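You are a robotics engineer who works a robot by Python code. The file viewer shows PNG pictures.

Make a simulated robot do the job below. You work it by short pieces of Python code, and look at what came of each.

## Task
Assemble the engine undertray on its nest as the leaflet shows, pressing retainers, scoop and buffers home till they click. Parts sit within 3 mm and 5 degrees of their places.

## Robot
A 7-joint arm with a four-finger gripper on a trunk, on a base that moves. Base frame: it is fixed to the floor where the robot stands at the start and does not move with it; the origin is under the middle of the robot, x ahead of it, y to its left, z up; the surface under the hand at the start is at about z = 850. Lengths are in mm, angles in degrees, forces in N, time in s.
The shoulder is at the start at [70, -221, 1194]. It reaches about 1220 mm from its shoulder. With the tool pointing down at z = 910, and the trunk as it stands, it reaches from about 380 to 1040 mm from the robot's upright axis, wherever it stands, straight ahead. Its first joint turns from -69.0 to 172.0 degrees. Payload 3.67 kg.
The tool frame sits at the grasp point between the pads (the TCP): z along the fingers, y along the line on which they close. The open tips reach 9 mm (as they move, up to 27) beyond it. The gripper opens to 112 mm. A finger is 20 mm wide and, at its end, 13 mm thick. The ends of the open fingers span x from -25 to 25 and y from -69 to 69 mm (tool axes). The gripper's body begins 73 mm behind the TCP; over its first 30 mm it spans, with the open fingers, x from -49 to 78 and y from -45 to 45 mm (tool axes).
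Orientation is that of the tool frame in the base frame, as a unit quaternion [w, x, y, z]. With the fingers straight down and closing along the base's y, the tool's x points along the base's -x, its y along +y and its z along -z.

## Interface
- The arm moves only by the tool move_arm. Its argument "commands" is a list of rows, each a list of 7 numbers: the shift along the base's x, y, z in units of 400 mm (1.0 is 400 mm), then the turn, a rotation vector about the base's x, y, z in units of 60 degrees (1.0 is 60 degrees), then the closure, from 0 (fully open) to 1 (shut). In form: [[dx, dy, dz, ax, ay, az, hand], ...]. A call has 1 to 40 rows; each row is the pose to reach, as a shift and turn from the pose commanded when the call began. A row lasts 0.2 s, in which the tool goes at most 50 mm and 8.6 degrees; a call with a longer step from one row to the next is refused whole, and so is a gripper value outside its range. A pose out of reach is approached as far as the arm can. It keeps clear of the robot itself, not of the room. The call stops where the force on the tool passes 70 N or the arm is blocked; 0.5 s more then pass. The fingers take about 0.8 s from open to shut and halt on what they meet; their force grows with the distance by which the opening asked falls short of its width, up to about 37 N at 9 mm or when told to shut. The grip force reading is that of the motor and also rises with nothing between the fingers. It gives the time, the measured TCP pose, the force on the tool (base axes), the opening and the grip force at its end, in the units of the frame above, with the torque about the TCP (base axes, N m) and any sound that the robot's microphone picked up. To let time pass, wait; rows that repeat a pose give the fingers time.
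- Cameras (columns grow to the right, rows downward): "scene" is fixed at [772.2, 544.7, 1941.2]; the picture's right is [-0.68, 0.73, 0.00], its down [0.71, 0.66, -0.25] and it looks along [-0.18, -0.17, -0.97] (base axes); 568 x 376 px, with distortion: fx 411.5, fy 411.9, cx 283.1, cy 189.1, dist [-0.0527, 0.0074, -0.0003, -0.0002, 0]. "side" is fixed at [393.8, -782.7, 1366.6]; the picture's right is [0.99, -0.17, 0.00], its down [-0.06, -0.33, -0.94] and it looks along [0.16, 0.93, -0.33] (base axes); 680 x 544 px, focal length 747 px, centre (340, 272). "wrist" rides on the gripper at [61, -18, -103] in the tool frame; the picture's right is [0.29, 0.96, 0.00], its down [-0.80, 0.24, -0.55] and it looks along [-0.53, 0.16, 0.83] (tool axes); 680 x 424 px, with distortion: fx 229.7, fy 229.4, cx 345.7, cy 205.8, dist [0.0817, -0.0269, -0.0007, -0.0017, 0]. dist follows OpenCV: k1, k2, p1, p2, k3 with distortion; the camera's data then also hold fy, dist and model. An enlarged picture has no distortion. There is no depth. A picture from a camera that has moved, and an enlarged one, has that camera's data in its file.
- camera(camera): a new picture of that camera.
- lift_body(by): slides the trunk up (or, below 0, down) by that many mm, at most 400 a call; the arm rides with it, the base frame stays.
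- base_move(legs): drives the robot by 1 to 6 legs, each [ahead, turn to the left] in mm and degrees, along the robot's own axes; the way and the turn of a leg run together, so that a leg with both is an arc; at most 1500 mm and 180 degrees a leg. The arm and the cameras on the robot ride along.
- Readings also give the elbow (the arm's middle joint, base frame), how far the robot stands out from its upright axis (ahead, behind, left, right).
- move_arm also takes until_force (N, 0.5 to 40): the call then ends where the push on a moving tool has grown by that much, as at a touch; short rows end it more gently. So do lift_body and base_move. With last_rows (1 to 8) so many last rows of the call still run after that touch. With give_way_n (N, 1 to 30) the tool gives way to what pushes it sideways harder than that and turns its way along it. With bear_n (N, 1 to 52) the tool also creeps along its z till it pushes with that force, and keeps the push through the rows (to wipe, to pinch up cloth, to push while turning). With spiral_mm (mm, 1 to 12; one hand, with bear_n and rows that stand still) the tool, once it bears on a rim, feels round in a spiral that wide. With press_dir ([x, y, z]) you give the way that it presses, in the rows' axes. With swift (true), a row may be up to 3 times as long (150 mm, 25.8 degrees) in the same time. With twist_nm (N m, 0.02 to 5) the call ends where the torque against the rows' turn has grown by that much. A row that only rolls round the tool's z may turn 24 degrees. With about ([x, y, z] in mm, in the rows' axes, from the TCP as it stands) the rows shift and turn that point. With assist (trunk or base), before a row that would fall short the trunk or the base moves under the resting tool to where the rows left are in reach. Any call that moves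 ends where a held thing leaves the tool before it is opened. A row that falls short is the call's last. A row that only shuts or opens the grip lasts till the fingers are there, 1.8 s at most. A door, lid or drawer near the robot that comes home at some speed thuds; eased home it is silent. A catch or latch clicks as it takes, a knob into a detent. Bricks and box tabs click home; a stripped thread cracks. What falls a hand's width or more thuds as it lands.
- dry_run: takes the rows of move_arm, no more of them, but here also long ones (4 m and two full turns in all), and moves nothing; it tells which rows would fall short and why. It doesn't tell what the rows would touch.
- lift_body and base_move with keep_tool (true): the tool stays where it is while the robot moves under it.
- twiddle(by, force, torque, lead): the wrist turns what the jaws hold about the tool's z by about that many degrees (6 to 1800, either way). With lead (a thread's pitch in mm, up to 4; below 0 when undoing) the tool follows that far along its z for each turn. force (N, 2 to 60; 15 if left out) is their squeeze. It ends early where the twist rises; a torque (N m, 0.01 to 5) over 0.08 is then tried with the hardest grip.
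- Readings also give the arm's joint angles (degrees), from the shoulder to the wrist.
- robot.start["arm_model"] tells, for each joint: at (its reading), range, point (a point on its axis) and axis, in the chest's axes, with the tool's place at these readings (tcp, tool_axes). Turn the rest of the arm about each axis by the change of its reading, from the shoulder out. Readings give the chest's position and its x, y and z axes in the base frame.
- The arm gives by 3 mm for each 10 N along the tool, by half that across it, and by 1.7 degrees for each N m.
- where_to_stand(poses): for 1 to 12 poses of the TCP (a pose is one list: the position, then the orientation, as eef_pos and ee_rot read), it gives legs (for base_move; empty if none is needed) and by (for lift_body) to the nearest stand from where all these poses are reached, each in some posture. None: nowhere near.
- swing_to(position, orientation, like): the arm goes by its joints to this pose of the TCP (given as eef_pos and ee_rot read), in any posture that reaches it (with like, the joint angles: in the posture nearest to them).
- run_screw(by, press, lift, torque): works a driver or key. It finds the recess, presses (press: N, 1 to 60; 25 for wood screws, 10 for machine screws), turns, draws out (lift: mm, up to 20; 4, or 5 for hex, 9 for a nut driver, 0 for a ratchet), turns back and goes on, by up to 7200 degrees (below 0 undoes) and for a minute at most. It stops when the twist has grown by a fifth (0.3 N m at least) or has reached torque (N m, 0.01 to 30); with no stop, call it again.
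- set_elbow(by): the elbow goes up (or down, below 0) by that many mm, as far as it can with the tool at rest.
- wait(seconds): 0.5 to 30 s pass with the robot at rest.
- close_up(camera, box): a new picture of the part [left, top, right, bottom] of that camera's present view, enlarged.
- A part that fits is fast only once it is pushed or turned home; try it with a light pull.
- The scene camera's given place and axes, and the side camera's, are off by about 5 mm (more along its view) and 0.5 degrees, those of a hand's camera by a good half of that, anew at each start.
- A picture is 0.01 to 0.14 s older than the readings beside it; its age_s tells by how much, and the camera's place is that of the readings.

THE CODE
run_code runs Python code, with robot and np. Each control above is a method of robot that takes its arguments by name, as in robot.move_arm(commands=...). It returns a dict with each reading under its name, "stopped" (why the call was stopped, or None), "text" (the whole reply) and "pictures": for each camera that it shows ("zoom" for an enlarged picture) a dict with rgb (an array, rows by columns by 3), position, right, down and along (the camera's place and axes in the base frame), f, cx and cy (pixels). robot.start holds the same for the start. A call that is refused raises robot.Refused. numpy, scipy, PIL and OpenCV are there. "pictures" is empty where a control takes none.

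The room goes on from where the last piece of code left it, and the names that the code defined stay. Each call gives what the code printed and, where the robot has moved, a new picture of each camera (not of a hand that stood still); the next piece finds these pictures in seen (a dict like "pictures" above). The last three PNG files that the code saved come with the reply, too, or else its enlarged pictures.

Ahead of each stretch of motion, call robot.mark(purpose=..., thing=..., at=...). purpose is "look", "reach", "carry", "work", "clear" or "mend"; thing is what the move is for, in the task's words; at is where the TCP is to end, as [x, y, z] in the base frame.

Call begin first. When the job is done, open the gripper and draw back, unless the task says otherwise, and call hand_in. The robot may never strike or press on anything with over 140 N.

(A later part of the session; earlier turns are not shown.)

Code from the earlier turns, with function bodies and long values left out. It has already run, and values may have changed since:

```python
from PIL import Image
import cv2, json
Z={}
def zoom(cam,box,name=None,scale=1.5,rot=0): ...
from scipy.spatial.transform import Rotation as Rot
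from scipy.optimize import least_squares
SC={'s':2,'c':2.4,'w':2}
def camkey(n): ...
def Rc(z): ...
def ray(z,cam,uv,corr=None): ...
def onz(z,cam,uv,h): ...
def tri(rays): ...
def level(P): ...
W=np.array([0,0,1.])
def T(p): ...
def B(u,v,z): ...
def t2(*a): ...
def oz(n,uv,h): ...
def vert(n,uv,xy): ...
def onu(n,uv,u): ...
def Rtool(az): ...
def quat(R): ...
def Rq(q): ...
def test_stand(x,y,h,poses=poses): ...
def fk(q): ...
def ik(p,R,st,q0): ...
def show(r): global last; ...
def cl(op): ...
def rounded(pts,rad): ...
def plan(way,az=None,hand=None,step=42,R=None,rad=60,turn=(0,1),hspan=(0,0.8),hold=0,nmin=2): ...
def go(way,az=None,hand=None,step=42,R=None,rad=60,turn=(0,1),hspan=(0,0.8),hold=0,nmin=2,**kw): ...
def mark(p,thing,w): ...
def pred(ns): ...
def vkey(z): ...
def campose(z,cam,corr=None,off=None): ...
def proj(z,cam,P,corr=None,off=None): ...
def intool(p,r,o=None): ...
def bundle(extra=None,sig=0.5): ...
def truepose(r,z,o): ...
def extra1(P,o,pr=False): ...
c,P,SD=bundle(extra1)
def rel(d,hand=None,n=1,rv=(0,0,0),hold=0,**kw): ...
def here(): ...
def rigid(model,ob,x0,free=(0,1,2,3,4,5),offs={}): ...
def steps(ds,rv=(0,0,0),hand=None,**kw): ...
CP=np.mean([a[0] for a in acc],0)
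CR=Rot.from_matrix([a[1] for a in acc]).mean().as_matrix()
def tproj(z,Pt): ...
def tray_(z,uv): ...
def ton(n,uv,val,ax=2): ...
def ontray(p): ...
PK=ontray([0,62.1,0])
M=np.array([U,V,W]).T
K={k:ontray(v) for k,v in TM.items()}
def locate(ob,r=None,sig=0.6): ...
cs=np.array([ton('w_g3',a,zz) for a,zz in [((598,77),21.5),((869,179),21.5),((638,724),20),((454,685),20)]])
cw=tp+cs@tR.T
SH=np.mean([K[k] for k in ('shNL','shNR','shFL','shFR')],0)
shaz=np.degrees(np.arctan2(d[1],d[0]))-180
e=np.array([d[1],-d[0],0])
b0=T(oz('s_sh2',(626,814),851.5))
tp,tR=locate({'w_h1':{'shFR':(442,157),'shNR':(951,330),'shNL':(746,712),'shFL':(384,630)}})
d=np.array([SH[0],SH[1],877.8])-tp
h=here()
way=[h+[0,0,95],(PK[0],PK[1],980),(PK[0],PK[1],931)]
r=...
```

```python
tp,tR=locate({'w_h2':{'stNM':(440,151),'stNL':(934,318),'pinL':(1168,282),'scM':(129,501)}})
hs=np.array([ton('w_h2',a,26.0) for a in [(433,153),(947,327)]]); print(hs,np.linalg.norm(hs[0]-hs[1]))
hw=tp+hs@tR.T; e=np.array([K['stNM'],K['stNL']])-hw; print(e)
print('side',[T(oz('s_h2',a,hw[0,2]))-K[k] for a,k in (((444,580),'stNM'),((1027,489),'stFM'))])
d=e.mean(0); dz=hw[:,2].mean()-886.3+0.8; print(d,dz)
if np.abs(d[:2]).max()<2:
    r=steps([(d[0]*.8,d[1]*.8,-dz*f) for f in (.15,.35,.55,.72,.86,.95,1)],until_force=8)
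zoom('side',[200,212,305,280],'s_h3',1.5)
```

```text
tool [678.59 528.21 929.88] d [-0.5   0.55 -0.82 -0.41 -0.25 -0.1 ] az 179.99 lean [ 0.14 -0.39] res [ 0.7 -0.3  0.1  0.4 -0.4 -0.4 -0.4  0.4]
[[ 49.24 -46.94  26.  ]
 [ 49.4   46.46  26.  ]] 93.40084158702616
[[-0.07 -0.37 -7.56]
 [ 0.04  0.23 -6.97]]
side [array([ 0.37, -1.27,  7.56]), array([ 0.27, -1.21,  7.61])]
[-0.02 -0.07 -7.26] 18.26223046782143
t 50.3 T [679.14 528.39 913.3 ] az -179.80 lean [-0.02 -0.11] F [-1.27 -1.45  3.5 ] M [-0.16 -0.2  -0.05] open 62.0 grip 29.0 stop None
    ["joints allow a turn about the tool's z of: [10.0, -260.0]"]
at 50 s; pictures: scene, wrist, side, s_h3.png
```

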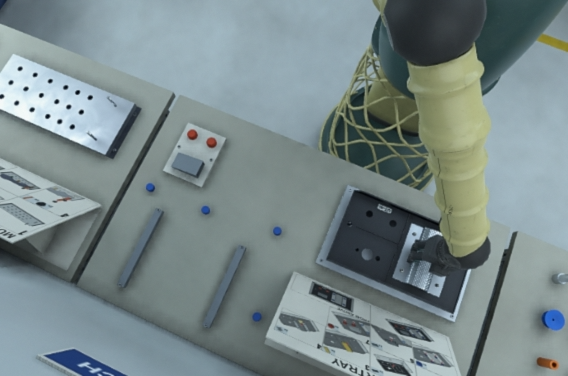

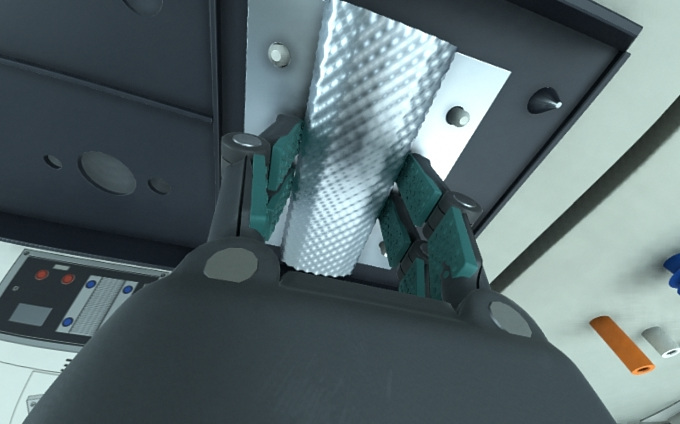

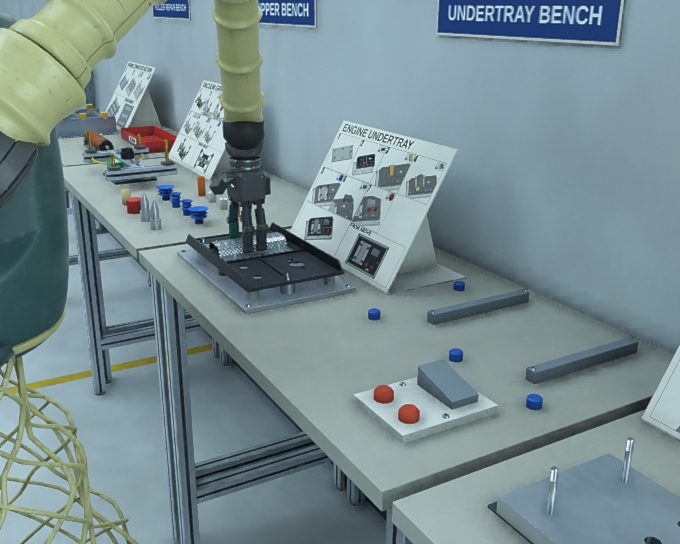

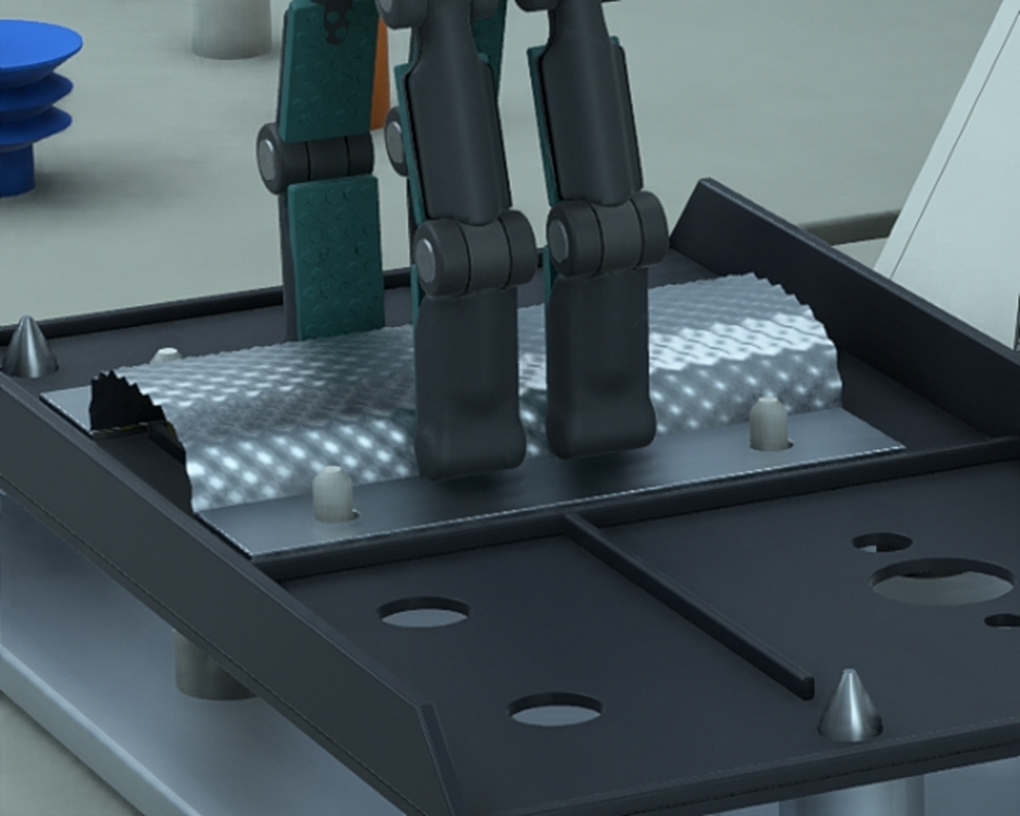

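```python
def Rt(az,tilt=0):
    return Rtool(az)@Rot.from_euler('y',-tilt,degrees=True).as_matrix()
print((M.T@Rt(-90,14)).round(2))
def tcp_for(tip,R,gx): return np.array(tip)-M.T@R@np.array([gx,0,26.8])
zz=Z['s_f2']; dist=(P['R2']-campose(zz,'side')[0])@campose(zz,'side')[1][:,2]; print('retainer dia',(355-182)/2/zz['f']*dist)
mark('clear','heat shield',(679,528,970))
r=rel((0,0,0.3),hand=cl(74),hold=1)
Rg=Rt(-90,0); tg=tcp_for([K['R3'][0],K['R3'][1],853.5],Rg,14.5)
mark('reach','retainer',tg)
h=here()
r=go([h+[0,0,60],(tg[0],tg[1],965),tg],R=Rg,hand=cl(40),rad=45,turn=(0.1,0.8),hspan=(0.15,0.6))
zoom('wrist',[220,30,500,230],'w_r1',2)
zoom('side',[330,270,420,335],'s_r1',1.5)
```

```text
[[ 0.   -1.   -0.  ]
 [-0.97 -0.    0.24]
 [-0.24  0.   -0.97]]
retainer dia 22.175651596641078
t 51.5 T [678.17 527.46 913.9 ] az 179.86 lean [ 0.09 -0.13] F [ 0.06 -0.13 -0.4 ] M [0.01 0.05 0.01] open 74.5 grip 0.0 stop None
    ["joints allow a turn about the tool's z of: [10.0, -260.0]"]
t 55.7 T [757.98 166.47 879.  ] az -89.84 lean [-0.13  0.19] F [-0.62  0.65  0.2 ] M [-0.    0.02  0.01] open 39.9 grip 0.1 stop None
    ["joints allow a turn about the tool's z of: [290.0, -140.0]"]
at 56 s; pictures: scene, wrist, side, w_r1.png, s_r1.png
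```

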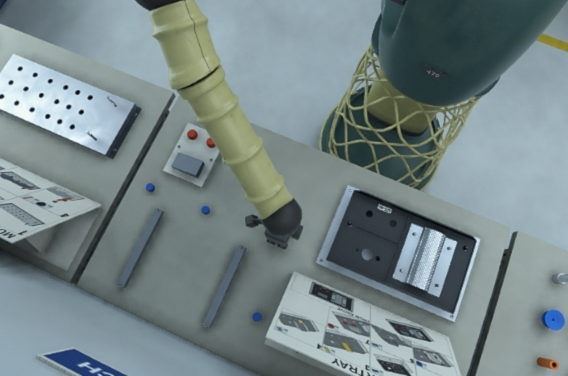

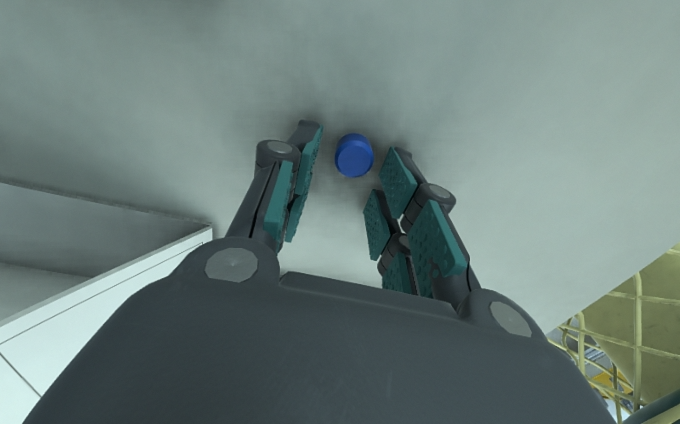

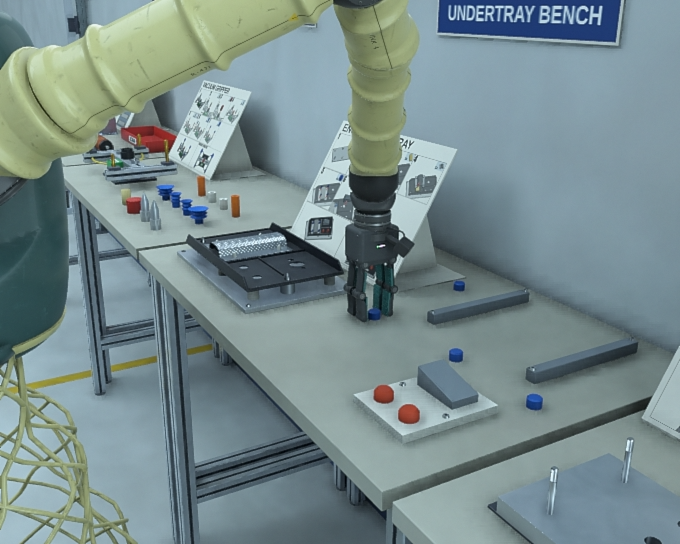

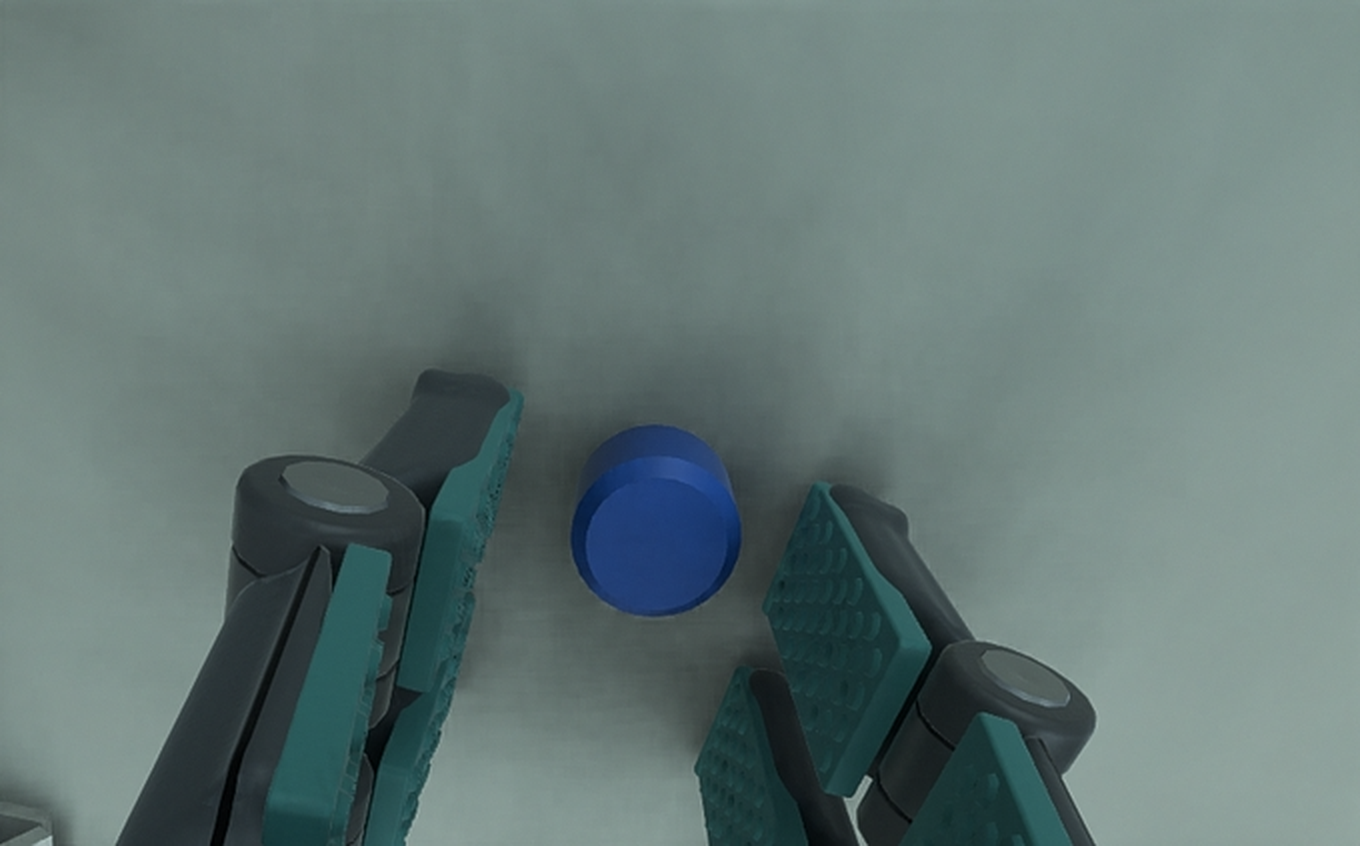

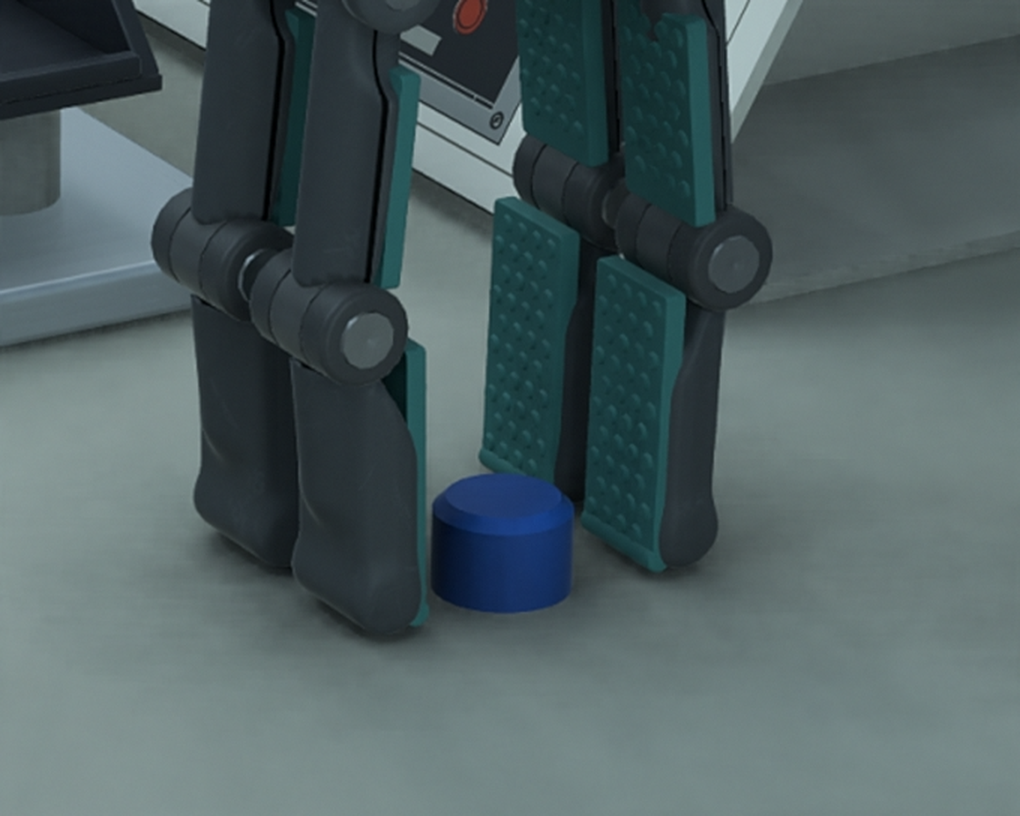

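```python
from scipy.spatial import ConvexHull
RET=[(11,0),(11,12.7),(8.9,15)]
def rings(prof,axis):
    a=np.array(axis,float); a/=np.linalg.norm(a); e1=np.cross(a,[0.1,1,0]); e1/=np.linalg.norm(e1); e2=np.cross(a,e1)
    t=np.linspace(0,2*np.pi,72,endpoint=False)[:,None]
    return np.vstack([r_*(np.cos(t)*e1+np.sin(t)*e2)+h_*a for r_,h_ in prof])
def blob(z,near,col='blue'):
    im=cv2.resize(z['rgb'].astype(np.float32),None,fx=3,fy=3,interpolation=cv2.INTER_LINEAR)
    Rr,G,Bb=im[...,0],im[...,1],im[...,2]
    m=((Bb-G)/(Bb+G+10)>0.17) if col=='blue' else ((Rr-G)/(Rr+G+10)>0.16)
    cs,_=cv2.findContours(m.astype(np.uint8),cv2.RETR_EXTERNAL,cv2.CHAIN_APPROX_NONE)
    cs=[(c_[:,0,:]+0.5)/3 for c_ in cs if cv2.contourArea(c_)>600]
    return min(cs,key=lambda c_:np.linalg.norm(c_.mean(0)-near))[::3]
def hulld(pp,c_):
    eq=ConvexHull(pp).equations; return (c_@eq[:,:2].T+eq[:,2]).max(1)
def fit_tool(n,x0,prof=RET,col='blue',zsig=1.0,axis=None,draw=None):
    z=Z[n]; up=Rq(last['ee_rot']).T@W if axis is None else axis; pts_=rings(prof,up); x0=np.array(x0,float)
    c_=blob(z,tproj(z,x0+7*up),col)
    f=lambda x:np.r_[hulld(tproj(z,x+pts_),c_)/0.5,(x[2]-x0[2])/zsig*6*np.ones(4)/2]
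    s=least_squares(f,x0,loss='soft_l1'); s=least_squares(f,s.x,loss='cauchy')
    print('base in tool',s.x,'inliers %.2f'%np.mean(np.abs(s.fun[:-4])<2))
    if draw:
        im=cv2.resize(z['rgb'],None,fx=3,fy=3,interpolation=cv2.INTER_CUBIC); pp=tproj(z,s.x+pts_)*3
        for p in pp: cv2.circle(im,(int(p[0]),int(p[1])),1,(255,255,0),-1)
        cx,cy=pp.mean(0).astype(int); Image.fromarray(im[max(cy-220,0):cy+220,max(cx-260,0):cx+260]).save(draw)
    return s.x
g=fit_tool('w_r1',[14.5,0,30],draw='fit.png'); print('top centre',ton('w_r1',(656,546),g[2]-15))
d=M.T@Rq(last['ee_rot'])@(g-[14.5,0,30]); print(d)
r=steps([(d[0],0,0)]*3,hand=1.0)
zoom('wrist',[260,90,460,220],'w_r2',1)
G=fit_tool('w_r2',[g[0],0,g[2]],zsig=0.3,draw='fit2.png')
```

```text
base in tool [13.52  0.91 30.  ] inliers 0.82
top centre [13.62  0.78 15.  ]
[-0.91  0.98  0.  ]
t 56.6 T [757.42 166.67 877.5 ] az -89.84 lean [-0.13  0.19] F [ 0.51  0.24 -0.6 ] M [0.02 0.   0.03] open 21.9 grip 36.4 stop None
    ['mean force: [0.18, 0.03, 0.04]', "joints allow a turn about the tool's z of: [290.0, -140.0]"]
base in tool [14.41  0.22 28.68] inliers 0.57
at 57 s; pictures: scene, wrist, side, fit.png, w_r2.png, fit2.png
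```

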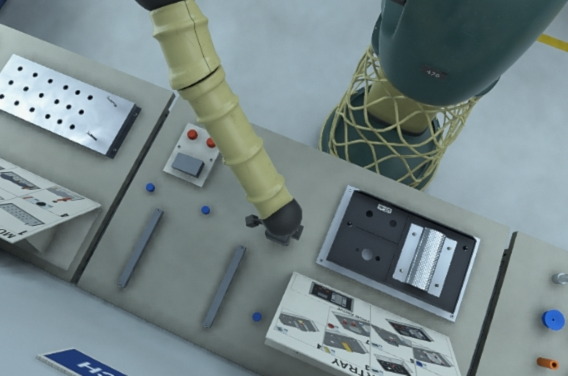

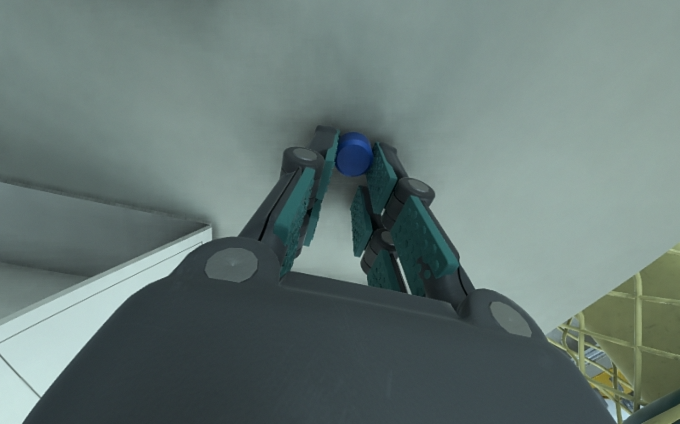

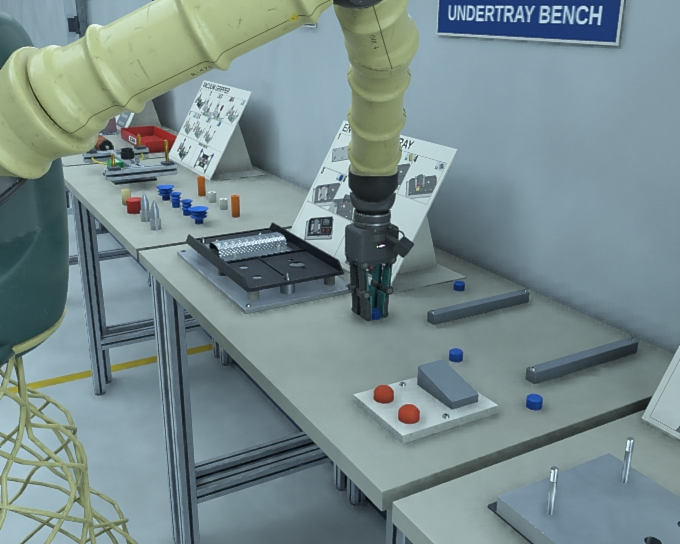

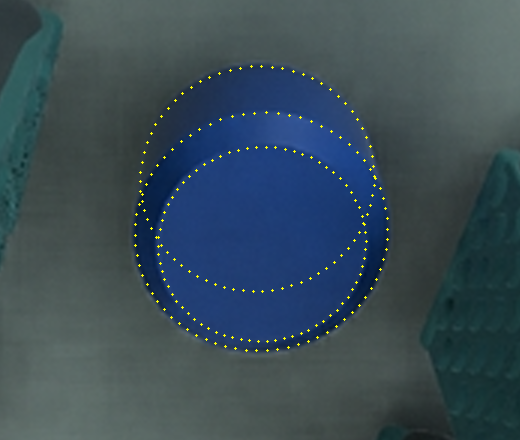

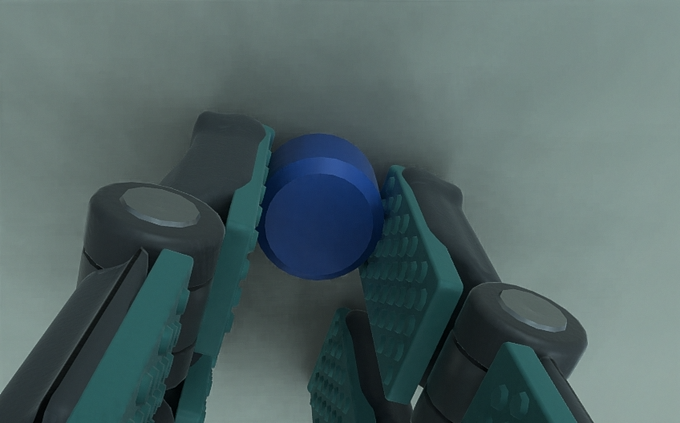

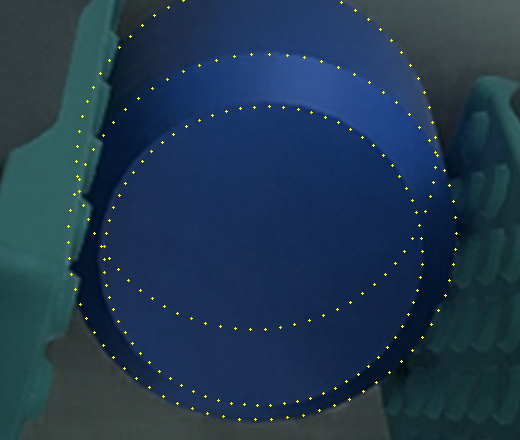

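```python
G=np.array([14.1,0.2,29.4])
def over(k,R,G,zb): return np.array([K[k][0],K[k][1],zb])-M.T@R@G
tg=over('stFL',Rg,G,904); mark('carry','retainer',tg)
h=here()
r=go([h+[0,0,100],(tg[0],tg[1],980),tg],R=Rg,rad=45)
zoom('wrist',[250,60,620,300],'w_r3',2)
zoom('side',[225,195,315,265],'s_r3',2)
zoom('scene',[395,235,490,315],'c_r3',2.4)
pred_=lambda n,ks:[(k,(tproj(Z[n],(M.T@Rq(last['ee_rot'])).T@(K[k]-here()))*2).round(0)) for k in ks]
```

```text
t 60.2 T [729.11 587.8  935.4 ] az -89.91 lean [-0.03 -0.16] F [ 0.32 -0.01  0.8 ] M [-0.01  0.04  0.04] open 21.9 grip 36.6 stop None
    ["joints allow a turn about the tool's z of: [90.0, -170.0]"]
at 60 s; pictures: scene, wrist, side, w_r3.png, s_r3.png, c_r3.png
```

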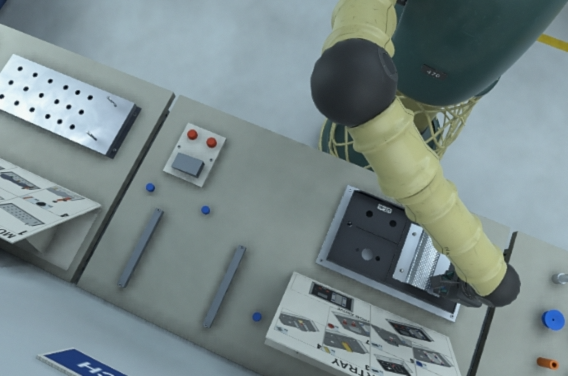

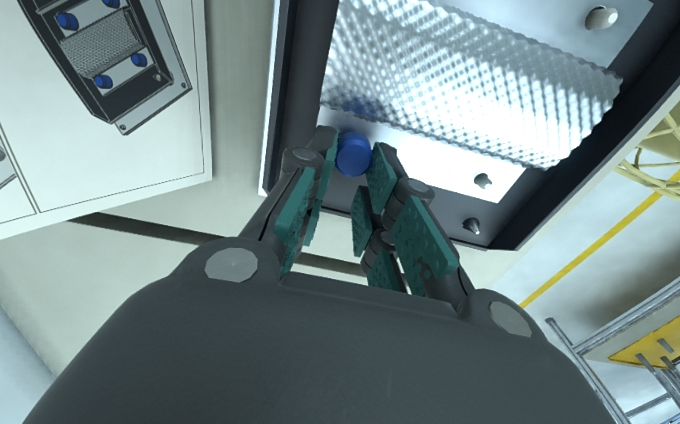

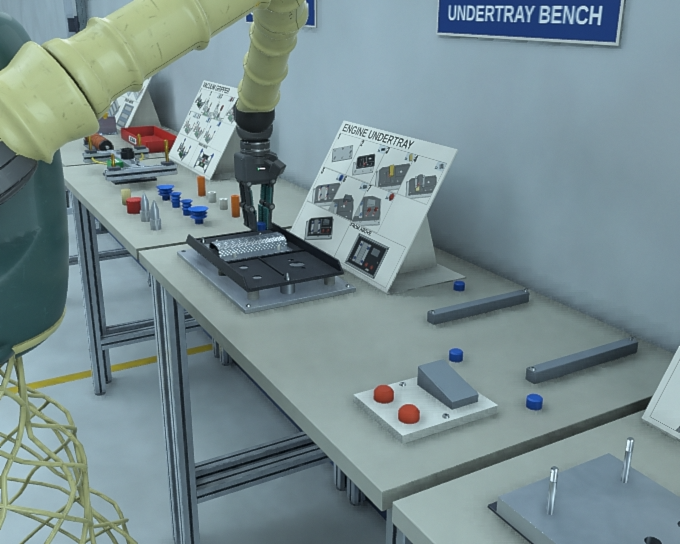

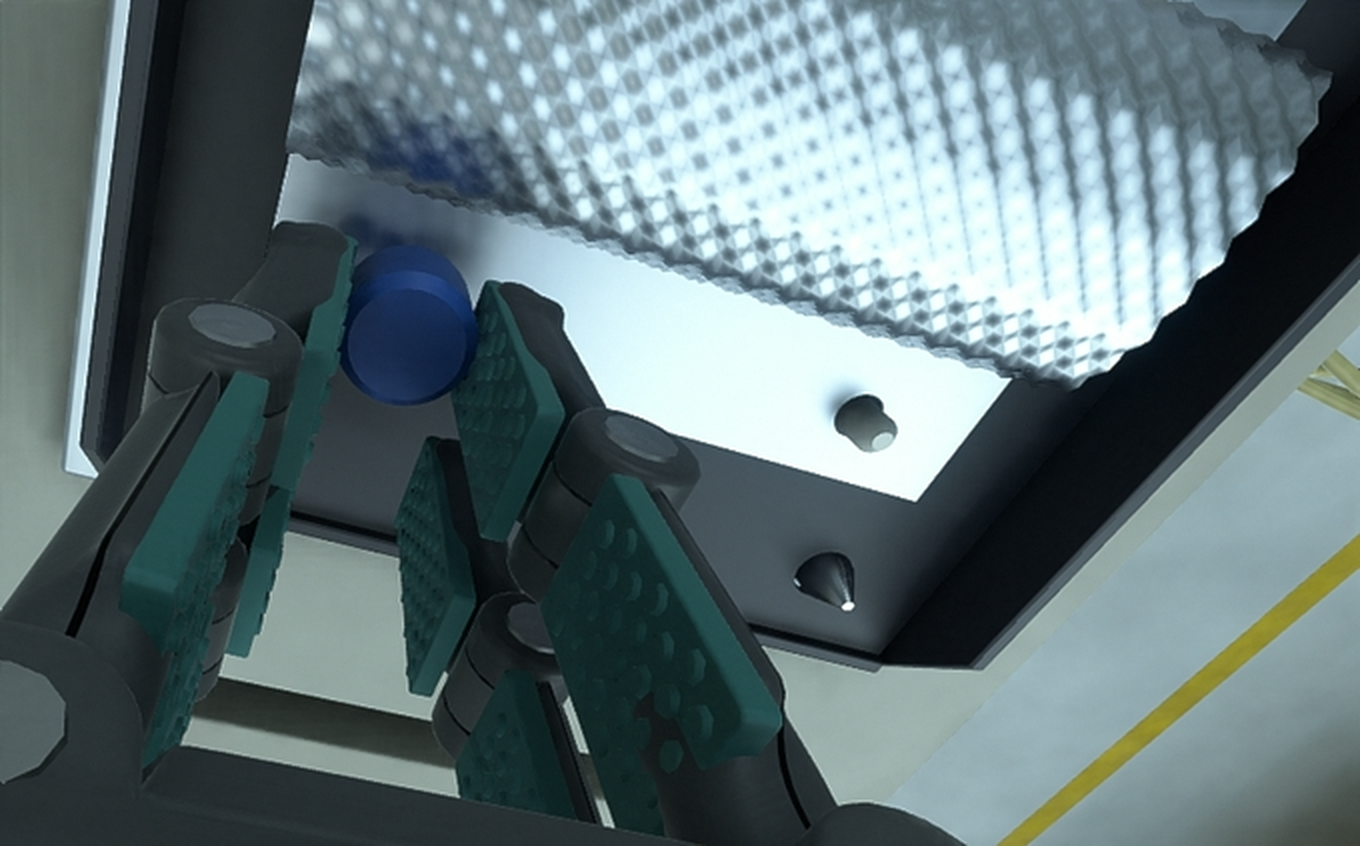

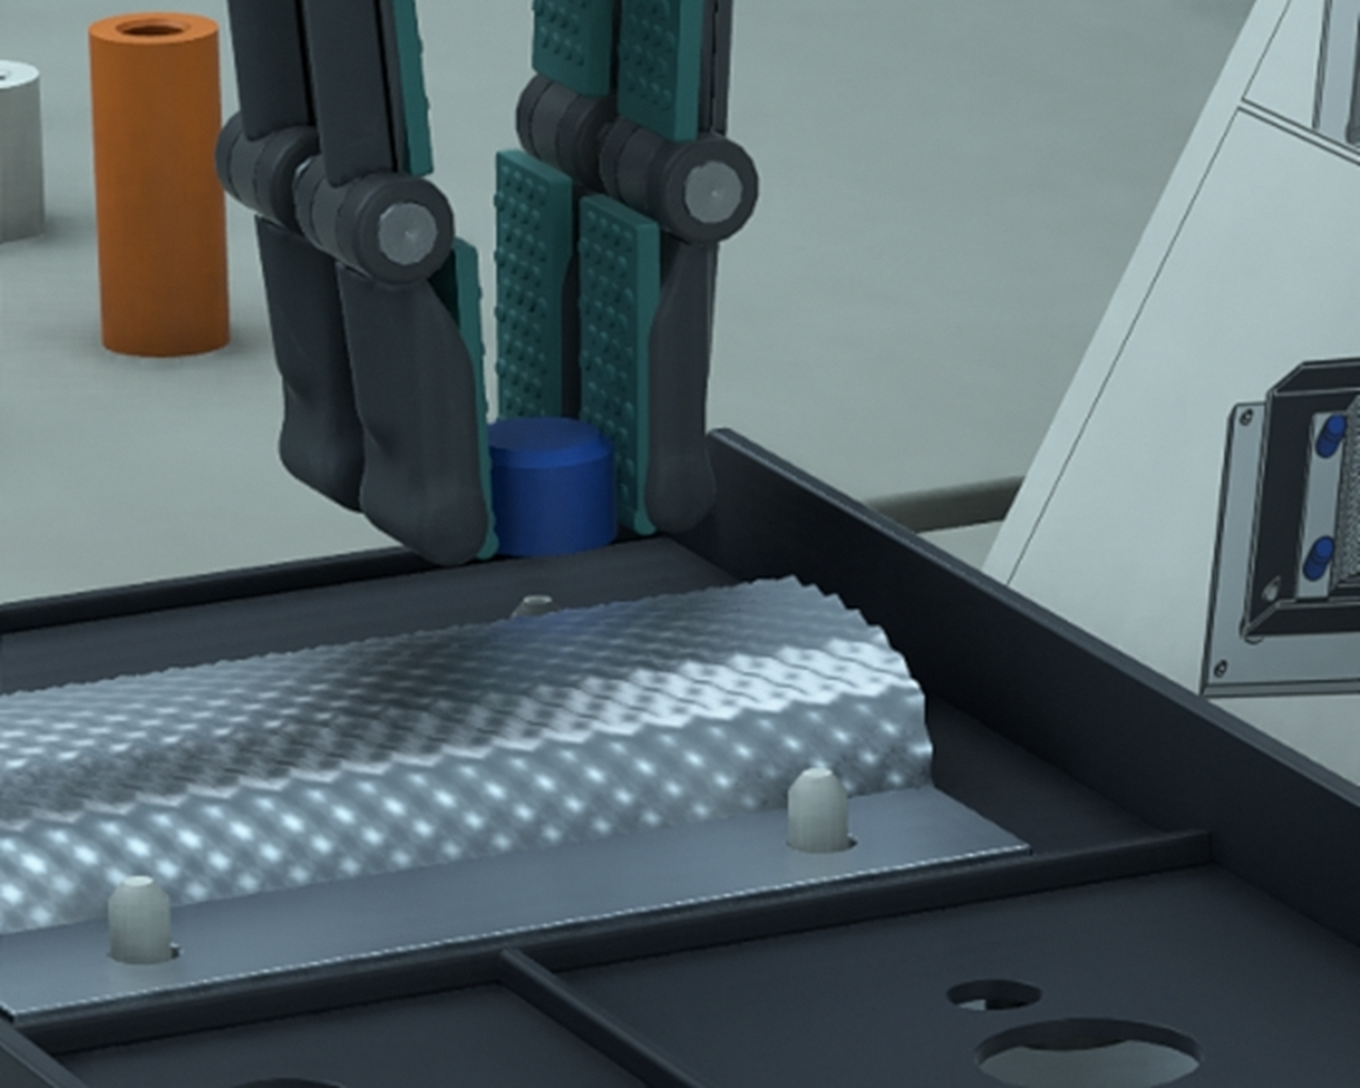

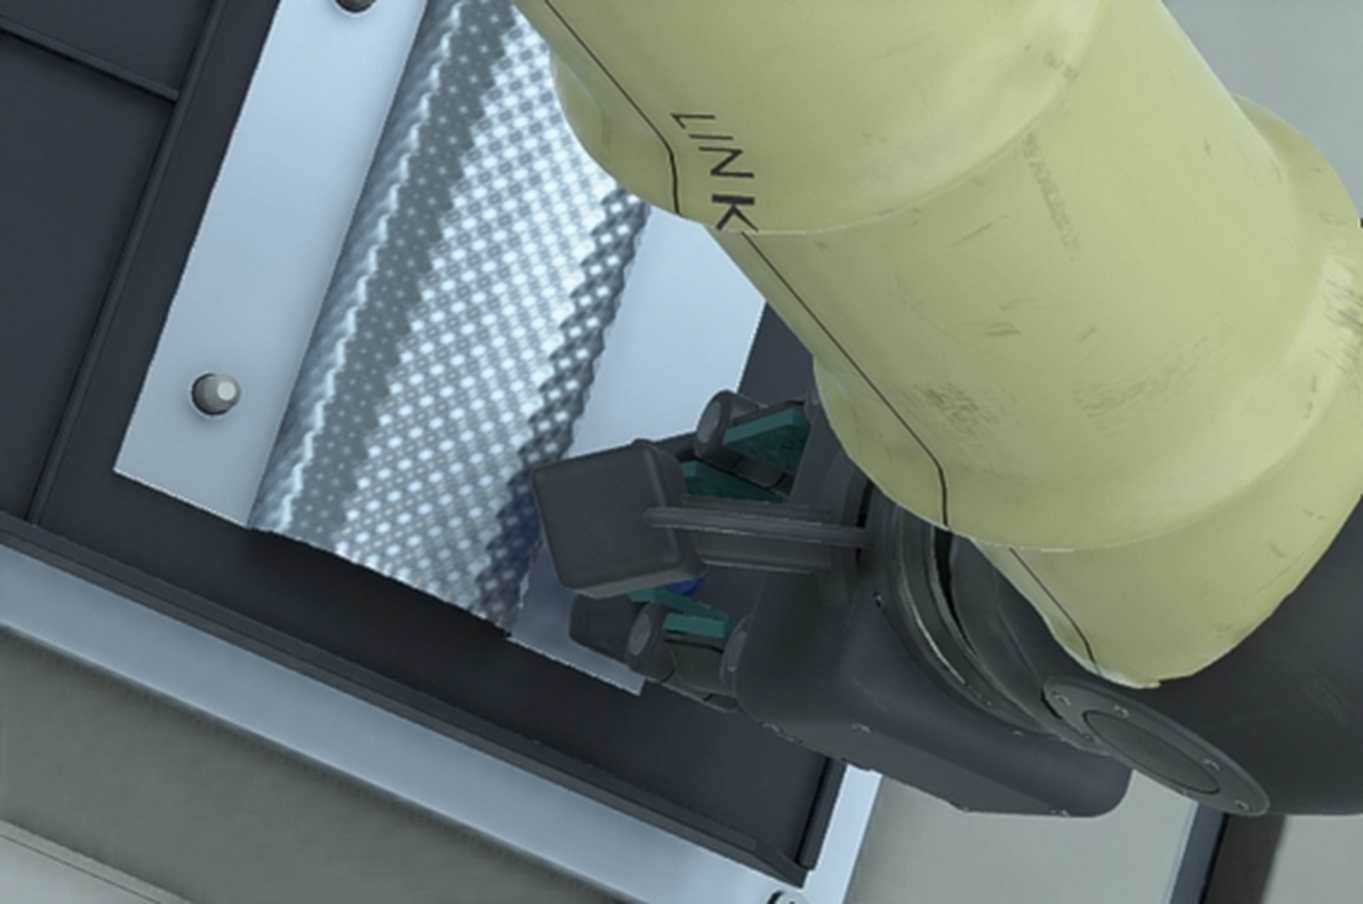

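```python
def cap(op,s):
    y=op/2+13.1; return np.array([26.1,s*y,-77.9+np.sqrt(55.7**2-(y-27.3)**2)])
def locate(ob,ext=(),r=None,sig=0.6):
    r=r or last; p0=T(np.array(r['eef_pos'])); R0=M.T@Rq(r['ee_rot'])
    if ob:
        n=list(ob)[0]; cp,cR=campose(Z[n],'wrist'); R1=M.T@cR@CR.T; p1=T(cp)-R1@CP
        p0=(p0+p1)/2; R0=Rot.from_matrix([R0,R1]).mean().as_matrix()
    def f(x):
        R=Rot.from_rotvec(np.radians(x[3:])).as_matrix()@R0
        e=[(tproj(Z[n],R.T@(K[k]-p0-x[:3]))-np.array(uv)/2)/sig for n,o in ob.items() for k,uv in o.items()]
        e+=[(proj(Z[n],camkey(n),B(*(p0+x[:3]+R@np.array(pt))))-np.array(uv)/SC[n[0]])/sig for n,pt,uv in ext]
        return np.concatenate(e+[x[:3]/0.9,x[3:]/0.2])
    s=least_squares(f,np.zeros(6),loss='soft_l1',f_scale=1.5); x=s.x
    R=Rot.from_rotvec(np.radians(x[3:])).as_matrix()@R0
    print('tool',p0+x[:3],'d',x,'az %.2f'%np.degrees(np.arctan2(R[1,0],R[0,0])),'lean',np.degrees(R[:2,2]),'res',(s.fun[:-6]*sig).round(1))
    return p0+x[:3],R
zoom('wrist',[540,0,660,70],'w_r4',1)
ext=[('s_r3',cap(22,1),(408,233)),('s_r3',cap(22,-1),(713,192)),('s_r3',G-[0,0,15],(546,434))]
tp,tR=locate({'w_r3':{'stNL':(882,440),'pinL':(847,606)}},ext)
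print(K['stFL']-(tp+tR@G))
```

```text
tool [729.45 587.44 934.86] d [ 1.03 -0.57 -0.61  0.06 -0.07  0.1 ] az -89.85 lean [ 0.04 -0.13] res [-0.2  2.   0.6 -1.  -0.4 -0.5  3.1 -0.7 -5.1  3.4]
[-0.    1.48 -9.06]
at 60 s; pictures: w_r4.png
```

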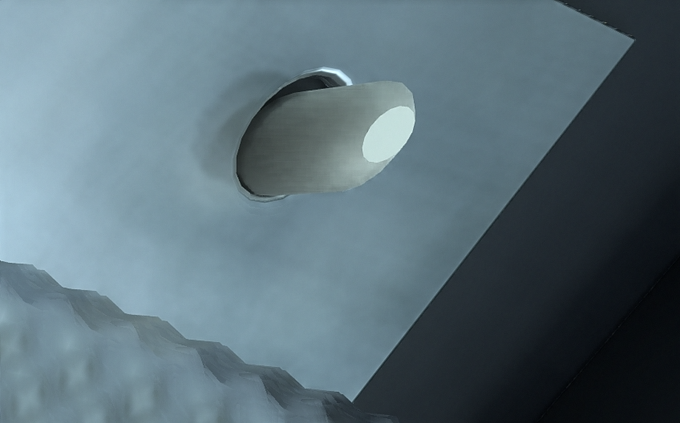

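```python
ext=[('s_r3',cap(21,1),(408,233)),('s_r3',cap(21,-1),(713,192))]
tp,tR=locate({'w_r3':{'stNL':(882,440),'pinL':(847,606)},'w_r4':{'stNM':(777,269)}},ext)
d=K['stFL']-(tp+tR@G); print(d)
zb=(tp+tR@G)[2]
mark('work','retainer',over('stFL',Rg,G,886.3))
r=steps([(d[0]*.85,d[1]*.85,z-zb) for z in (903,900,897.5,895.5,893.5,891.5,890,888.5,887,886)],until_force=6)
print('bottom',here()[2]-G[2])
zoom('side',[225,195,315,265],'s_r4',1.5)
zoom('wrist',[260,90,460,220],'w_r5',1)
```

```text
tool [729.11 587.76 934.61] d [ 0.69 -0.25 -0.86  0.01  0.03 -0.03] az -89.98 lean [-0.06 -0.18] res [-0.2  0.7  0.7 -2.   0.   0.1 -0.4 -0.4 -0.1  0.3]
[ 0.42  1.18 -8.82]
t 62.3 T [729.64 588.67 914.9 ] az -89.91 lean [-0.03 -0.16] F [-0.11  0.57  2.6 ] M [-0.02 -0.    0.02] open 21.9 grip 37.2 stop None
    ["joints allow a turn about the tool's z of: [80.0, -170.0]"]
bottom 885.5
at 62 s; pictures: scene, wrist, side, s_r4.png, w_r5.png
```

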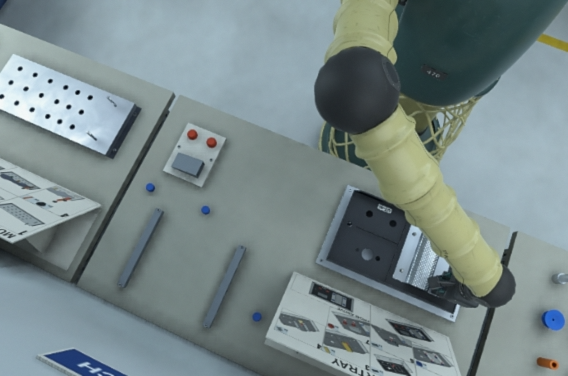

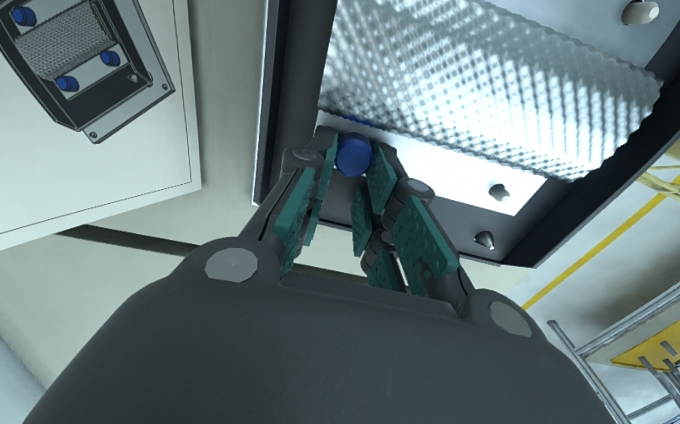

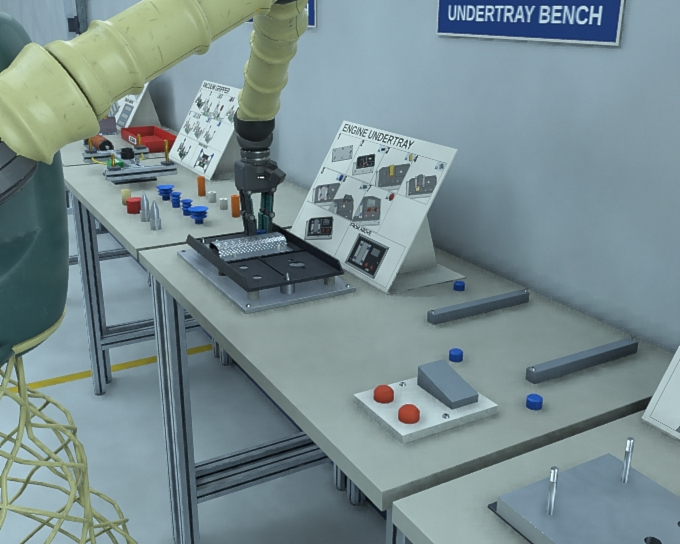

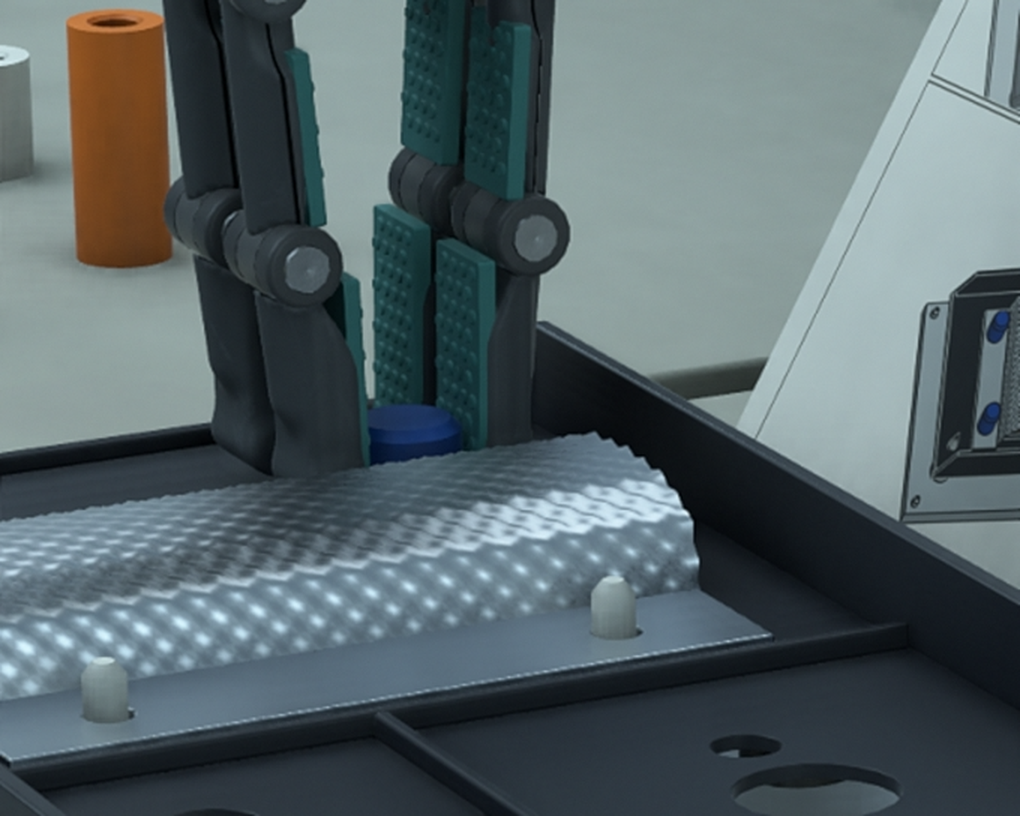

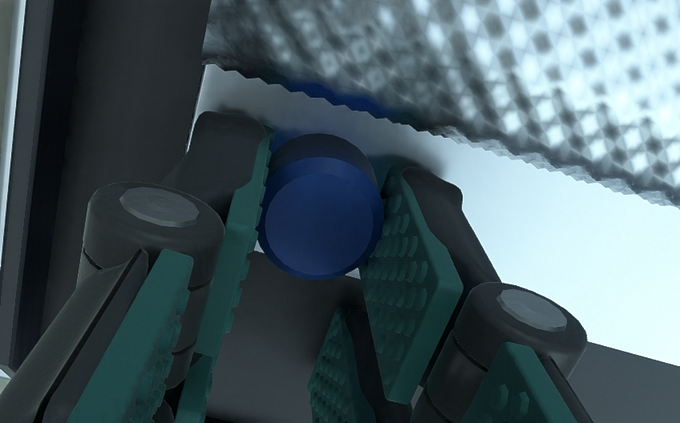

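```python
r=steps([(0,0,-z) for z in (1.5,3,4.5,6,7.5)],until_force=22); print(r['text'])
zoom('wrist',[260,90,460,220],'w_r5',1)
```

```text
t 63.5 T [729.57 590.83 915.2 ] az -89.91 lean [ 0.08 -0.51] F [-0.4  -0.81 18.4 ] M [-0.27  0.04  0.01] open 21.9 grip 36.8 stop None
    ["joints allow a turn about the tool's z of: [80.0, -170.0]", 'heard: snap']
clock: 63.5
eef_pos: [484.2, 804.3, 915.2]
ee_rot: [0.002, 0.819, -0.573, 0.004]
ft_force: [-0.1, -0.9, 18.4]
wrist_torque: [-0.27, -0.06, 0.01]
opening: 21.9
grasp_force: 36.8
joint angles: [119.5, -8.5, 51.7, 95.1, -56.1, -50.9, -12.4]
elbow: [504.4, 421.0, 1426.0]
joints allow a turn about the tool's z of: [80.0, -170.0]
trunk travel left (down, up): [-642.0, 198.0]
robot x, y, heading: [-30.7, 376.7, 16.8]
stands out: [670.0, 280.0, 316.0, 300.0]
chest position: [-32.7, 379.5, 1193.8]
chest axes: [[0.9563, 0.2923, 0.0008], [-0.2923, 0.9563, 0.0004], [-0.0007, -0.0006, 1.0]]
heard: snap
at 64 s; pictures: scene, wrist, side, w_r5.png
```

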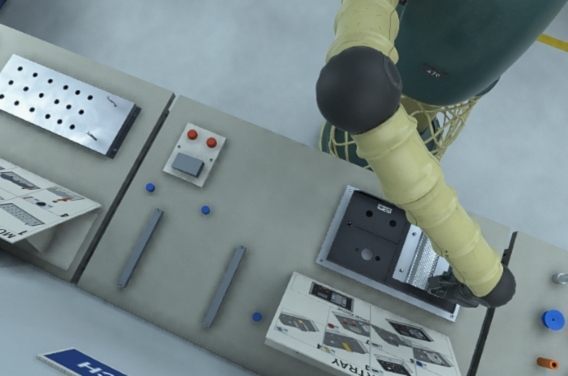

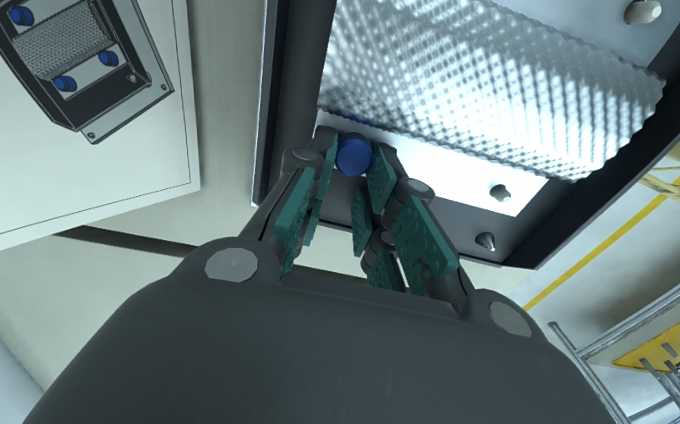

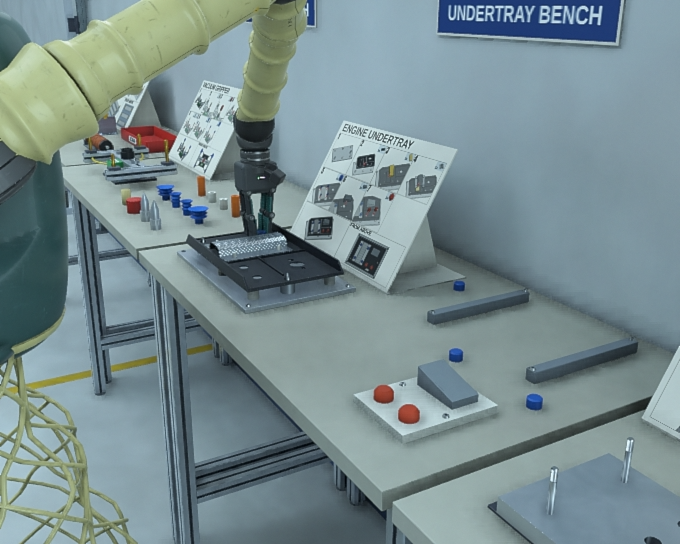

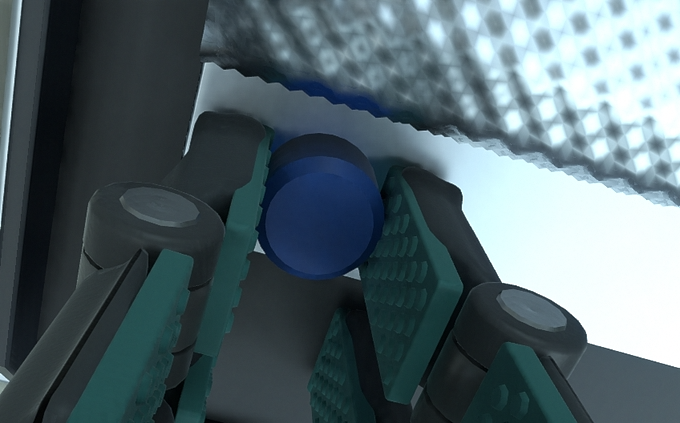

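```python
def track(n0,n1,uv,w=14):
    a=cv2.cvtColor(Z[n0]['rgb'],cv2.COLOR_RGB2GRAY).astype(np.float32); b=cv2.cvtColor(Z[n1]['rgb'],cv2.COLOR_RGB2GRAY).astype(np.float32)
    x,y=int(uv[0]),int(uv[1]); up=lambda m:cv2.resize(m,None,fx=4,fy=4,interpolation=cv2.INTER_CUBIC)
    res=cv2.matchTemplate(up(b[y-w-12:y+w+12,x-w-12:x+w+12]),up(a[y-w:y+w,x-w:x+w]),cv2.TM_CCOEFF_NORMED); _,m,_,l=cv2.minMaxLoc(res)
    return np.array(l)/4-12
def grab(cam,box,n): Z[n]=robot.close_up(camera=cam,box=list(box))['pictures']['zoom']
grab('side',[225,195,315,265],'s_a')
r=steps([(0,0,z) for z in (3,5.5,7.2,7.2,7.2,7.2)])
zoom('side',[225,195,315,265],'s_b',1)
print('cap moved in press (px)',track('s_r4','s_a',(205,180)),'in pull',track('s_a','s_b',(205,180)),'tray far corner',track('s_a','s_b',(372,222),10),'shield',track('s_a','s_b',(400,298)),'stud',track('s_a','s_b',(409,400)))
```

```text
t 64.8 T [729.6 590.6 915.3] az -90.00 lean [ 0.13 -0.19] F [-0.73 -0.27  0.6 ] M [-0.05 -0.15 -0.06] open 21.9 grip 36.7 stop None
    ['mean force: [-1.05, 0.23, 0.74]', "joints allow a turn about the tool's z of: [80.0, -170.0]"]
cap moved in press (px) [-0.5   3.75] in pull [0.   0.25] tray far corner [0. 0.] shield [0. 0.] stud [0. 0.]
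at 65 s; pictures: scene, wrist, side, s_b.png
```

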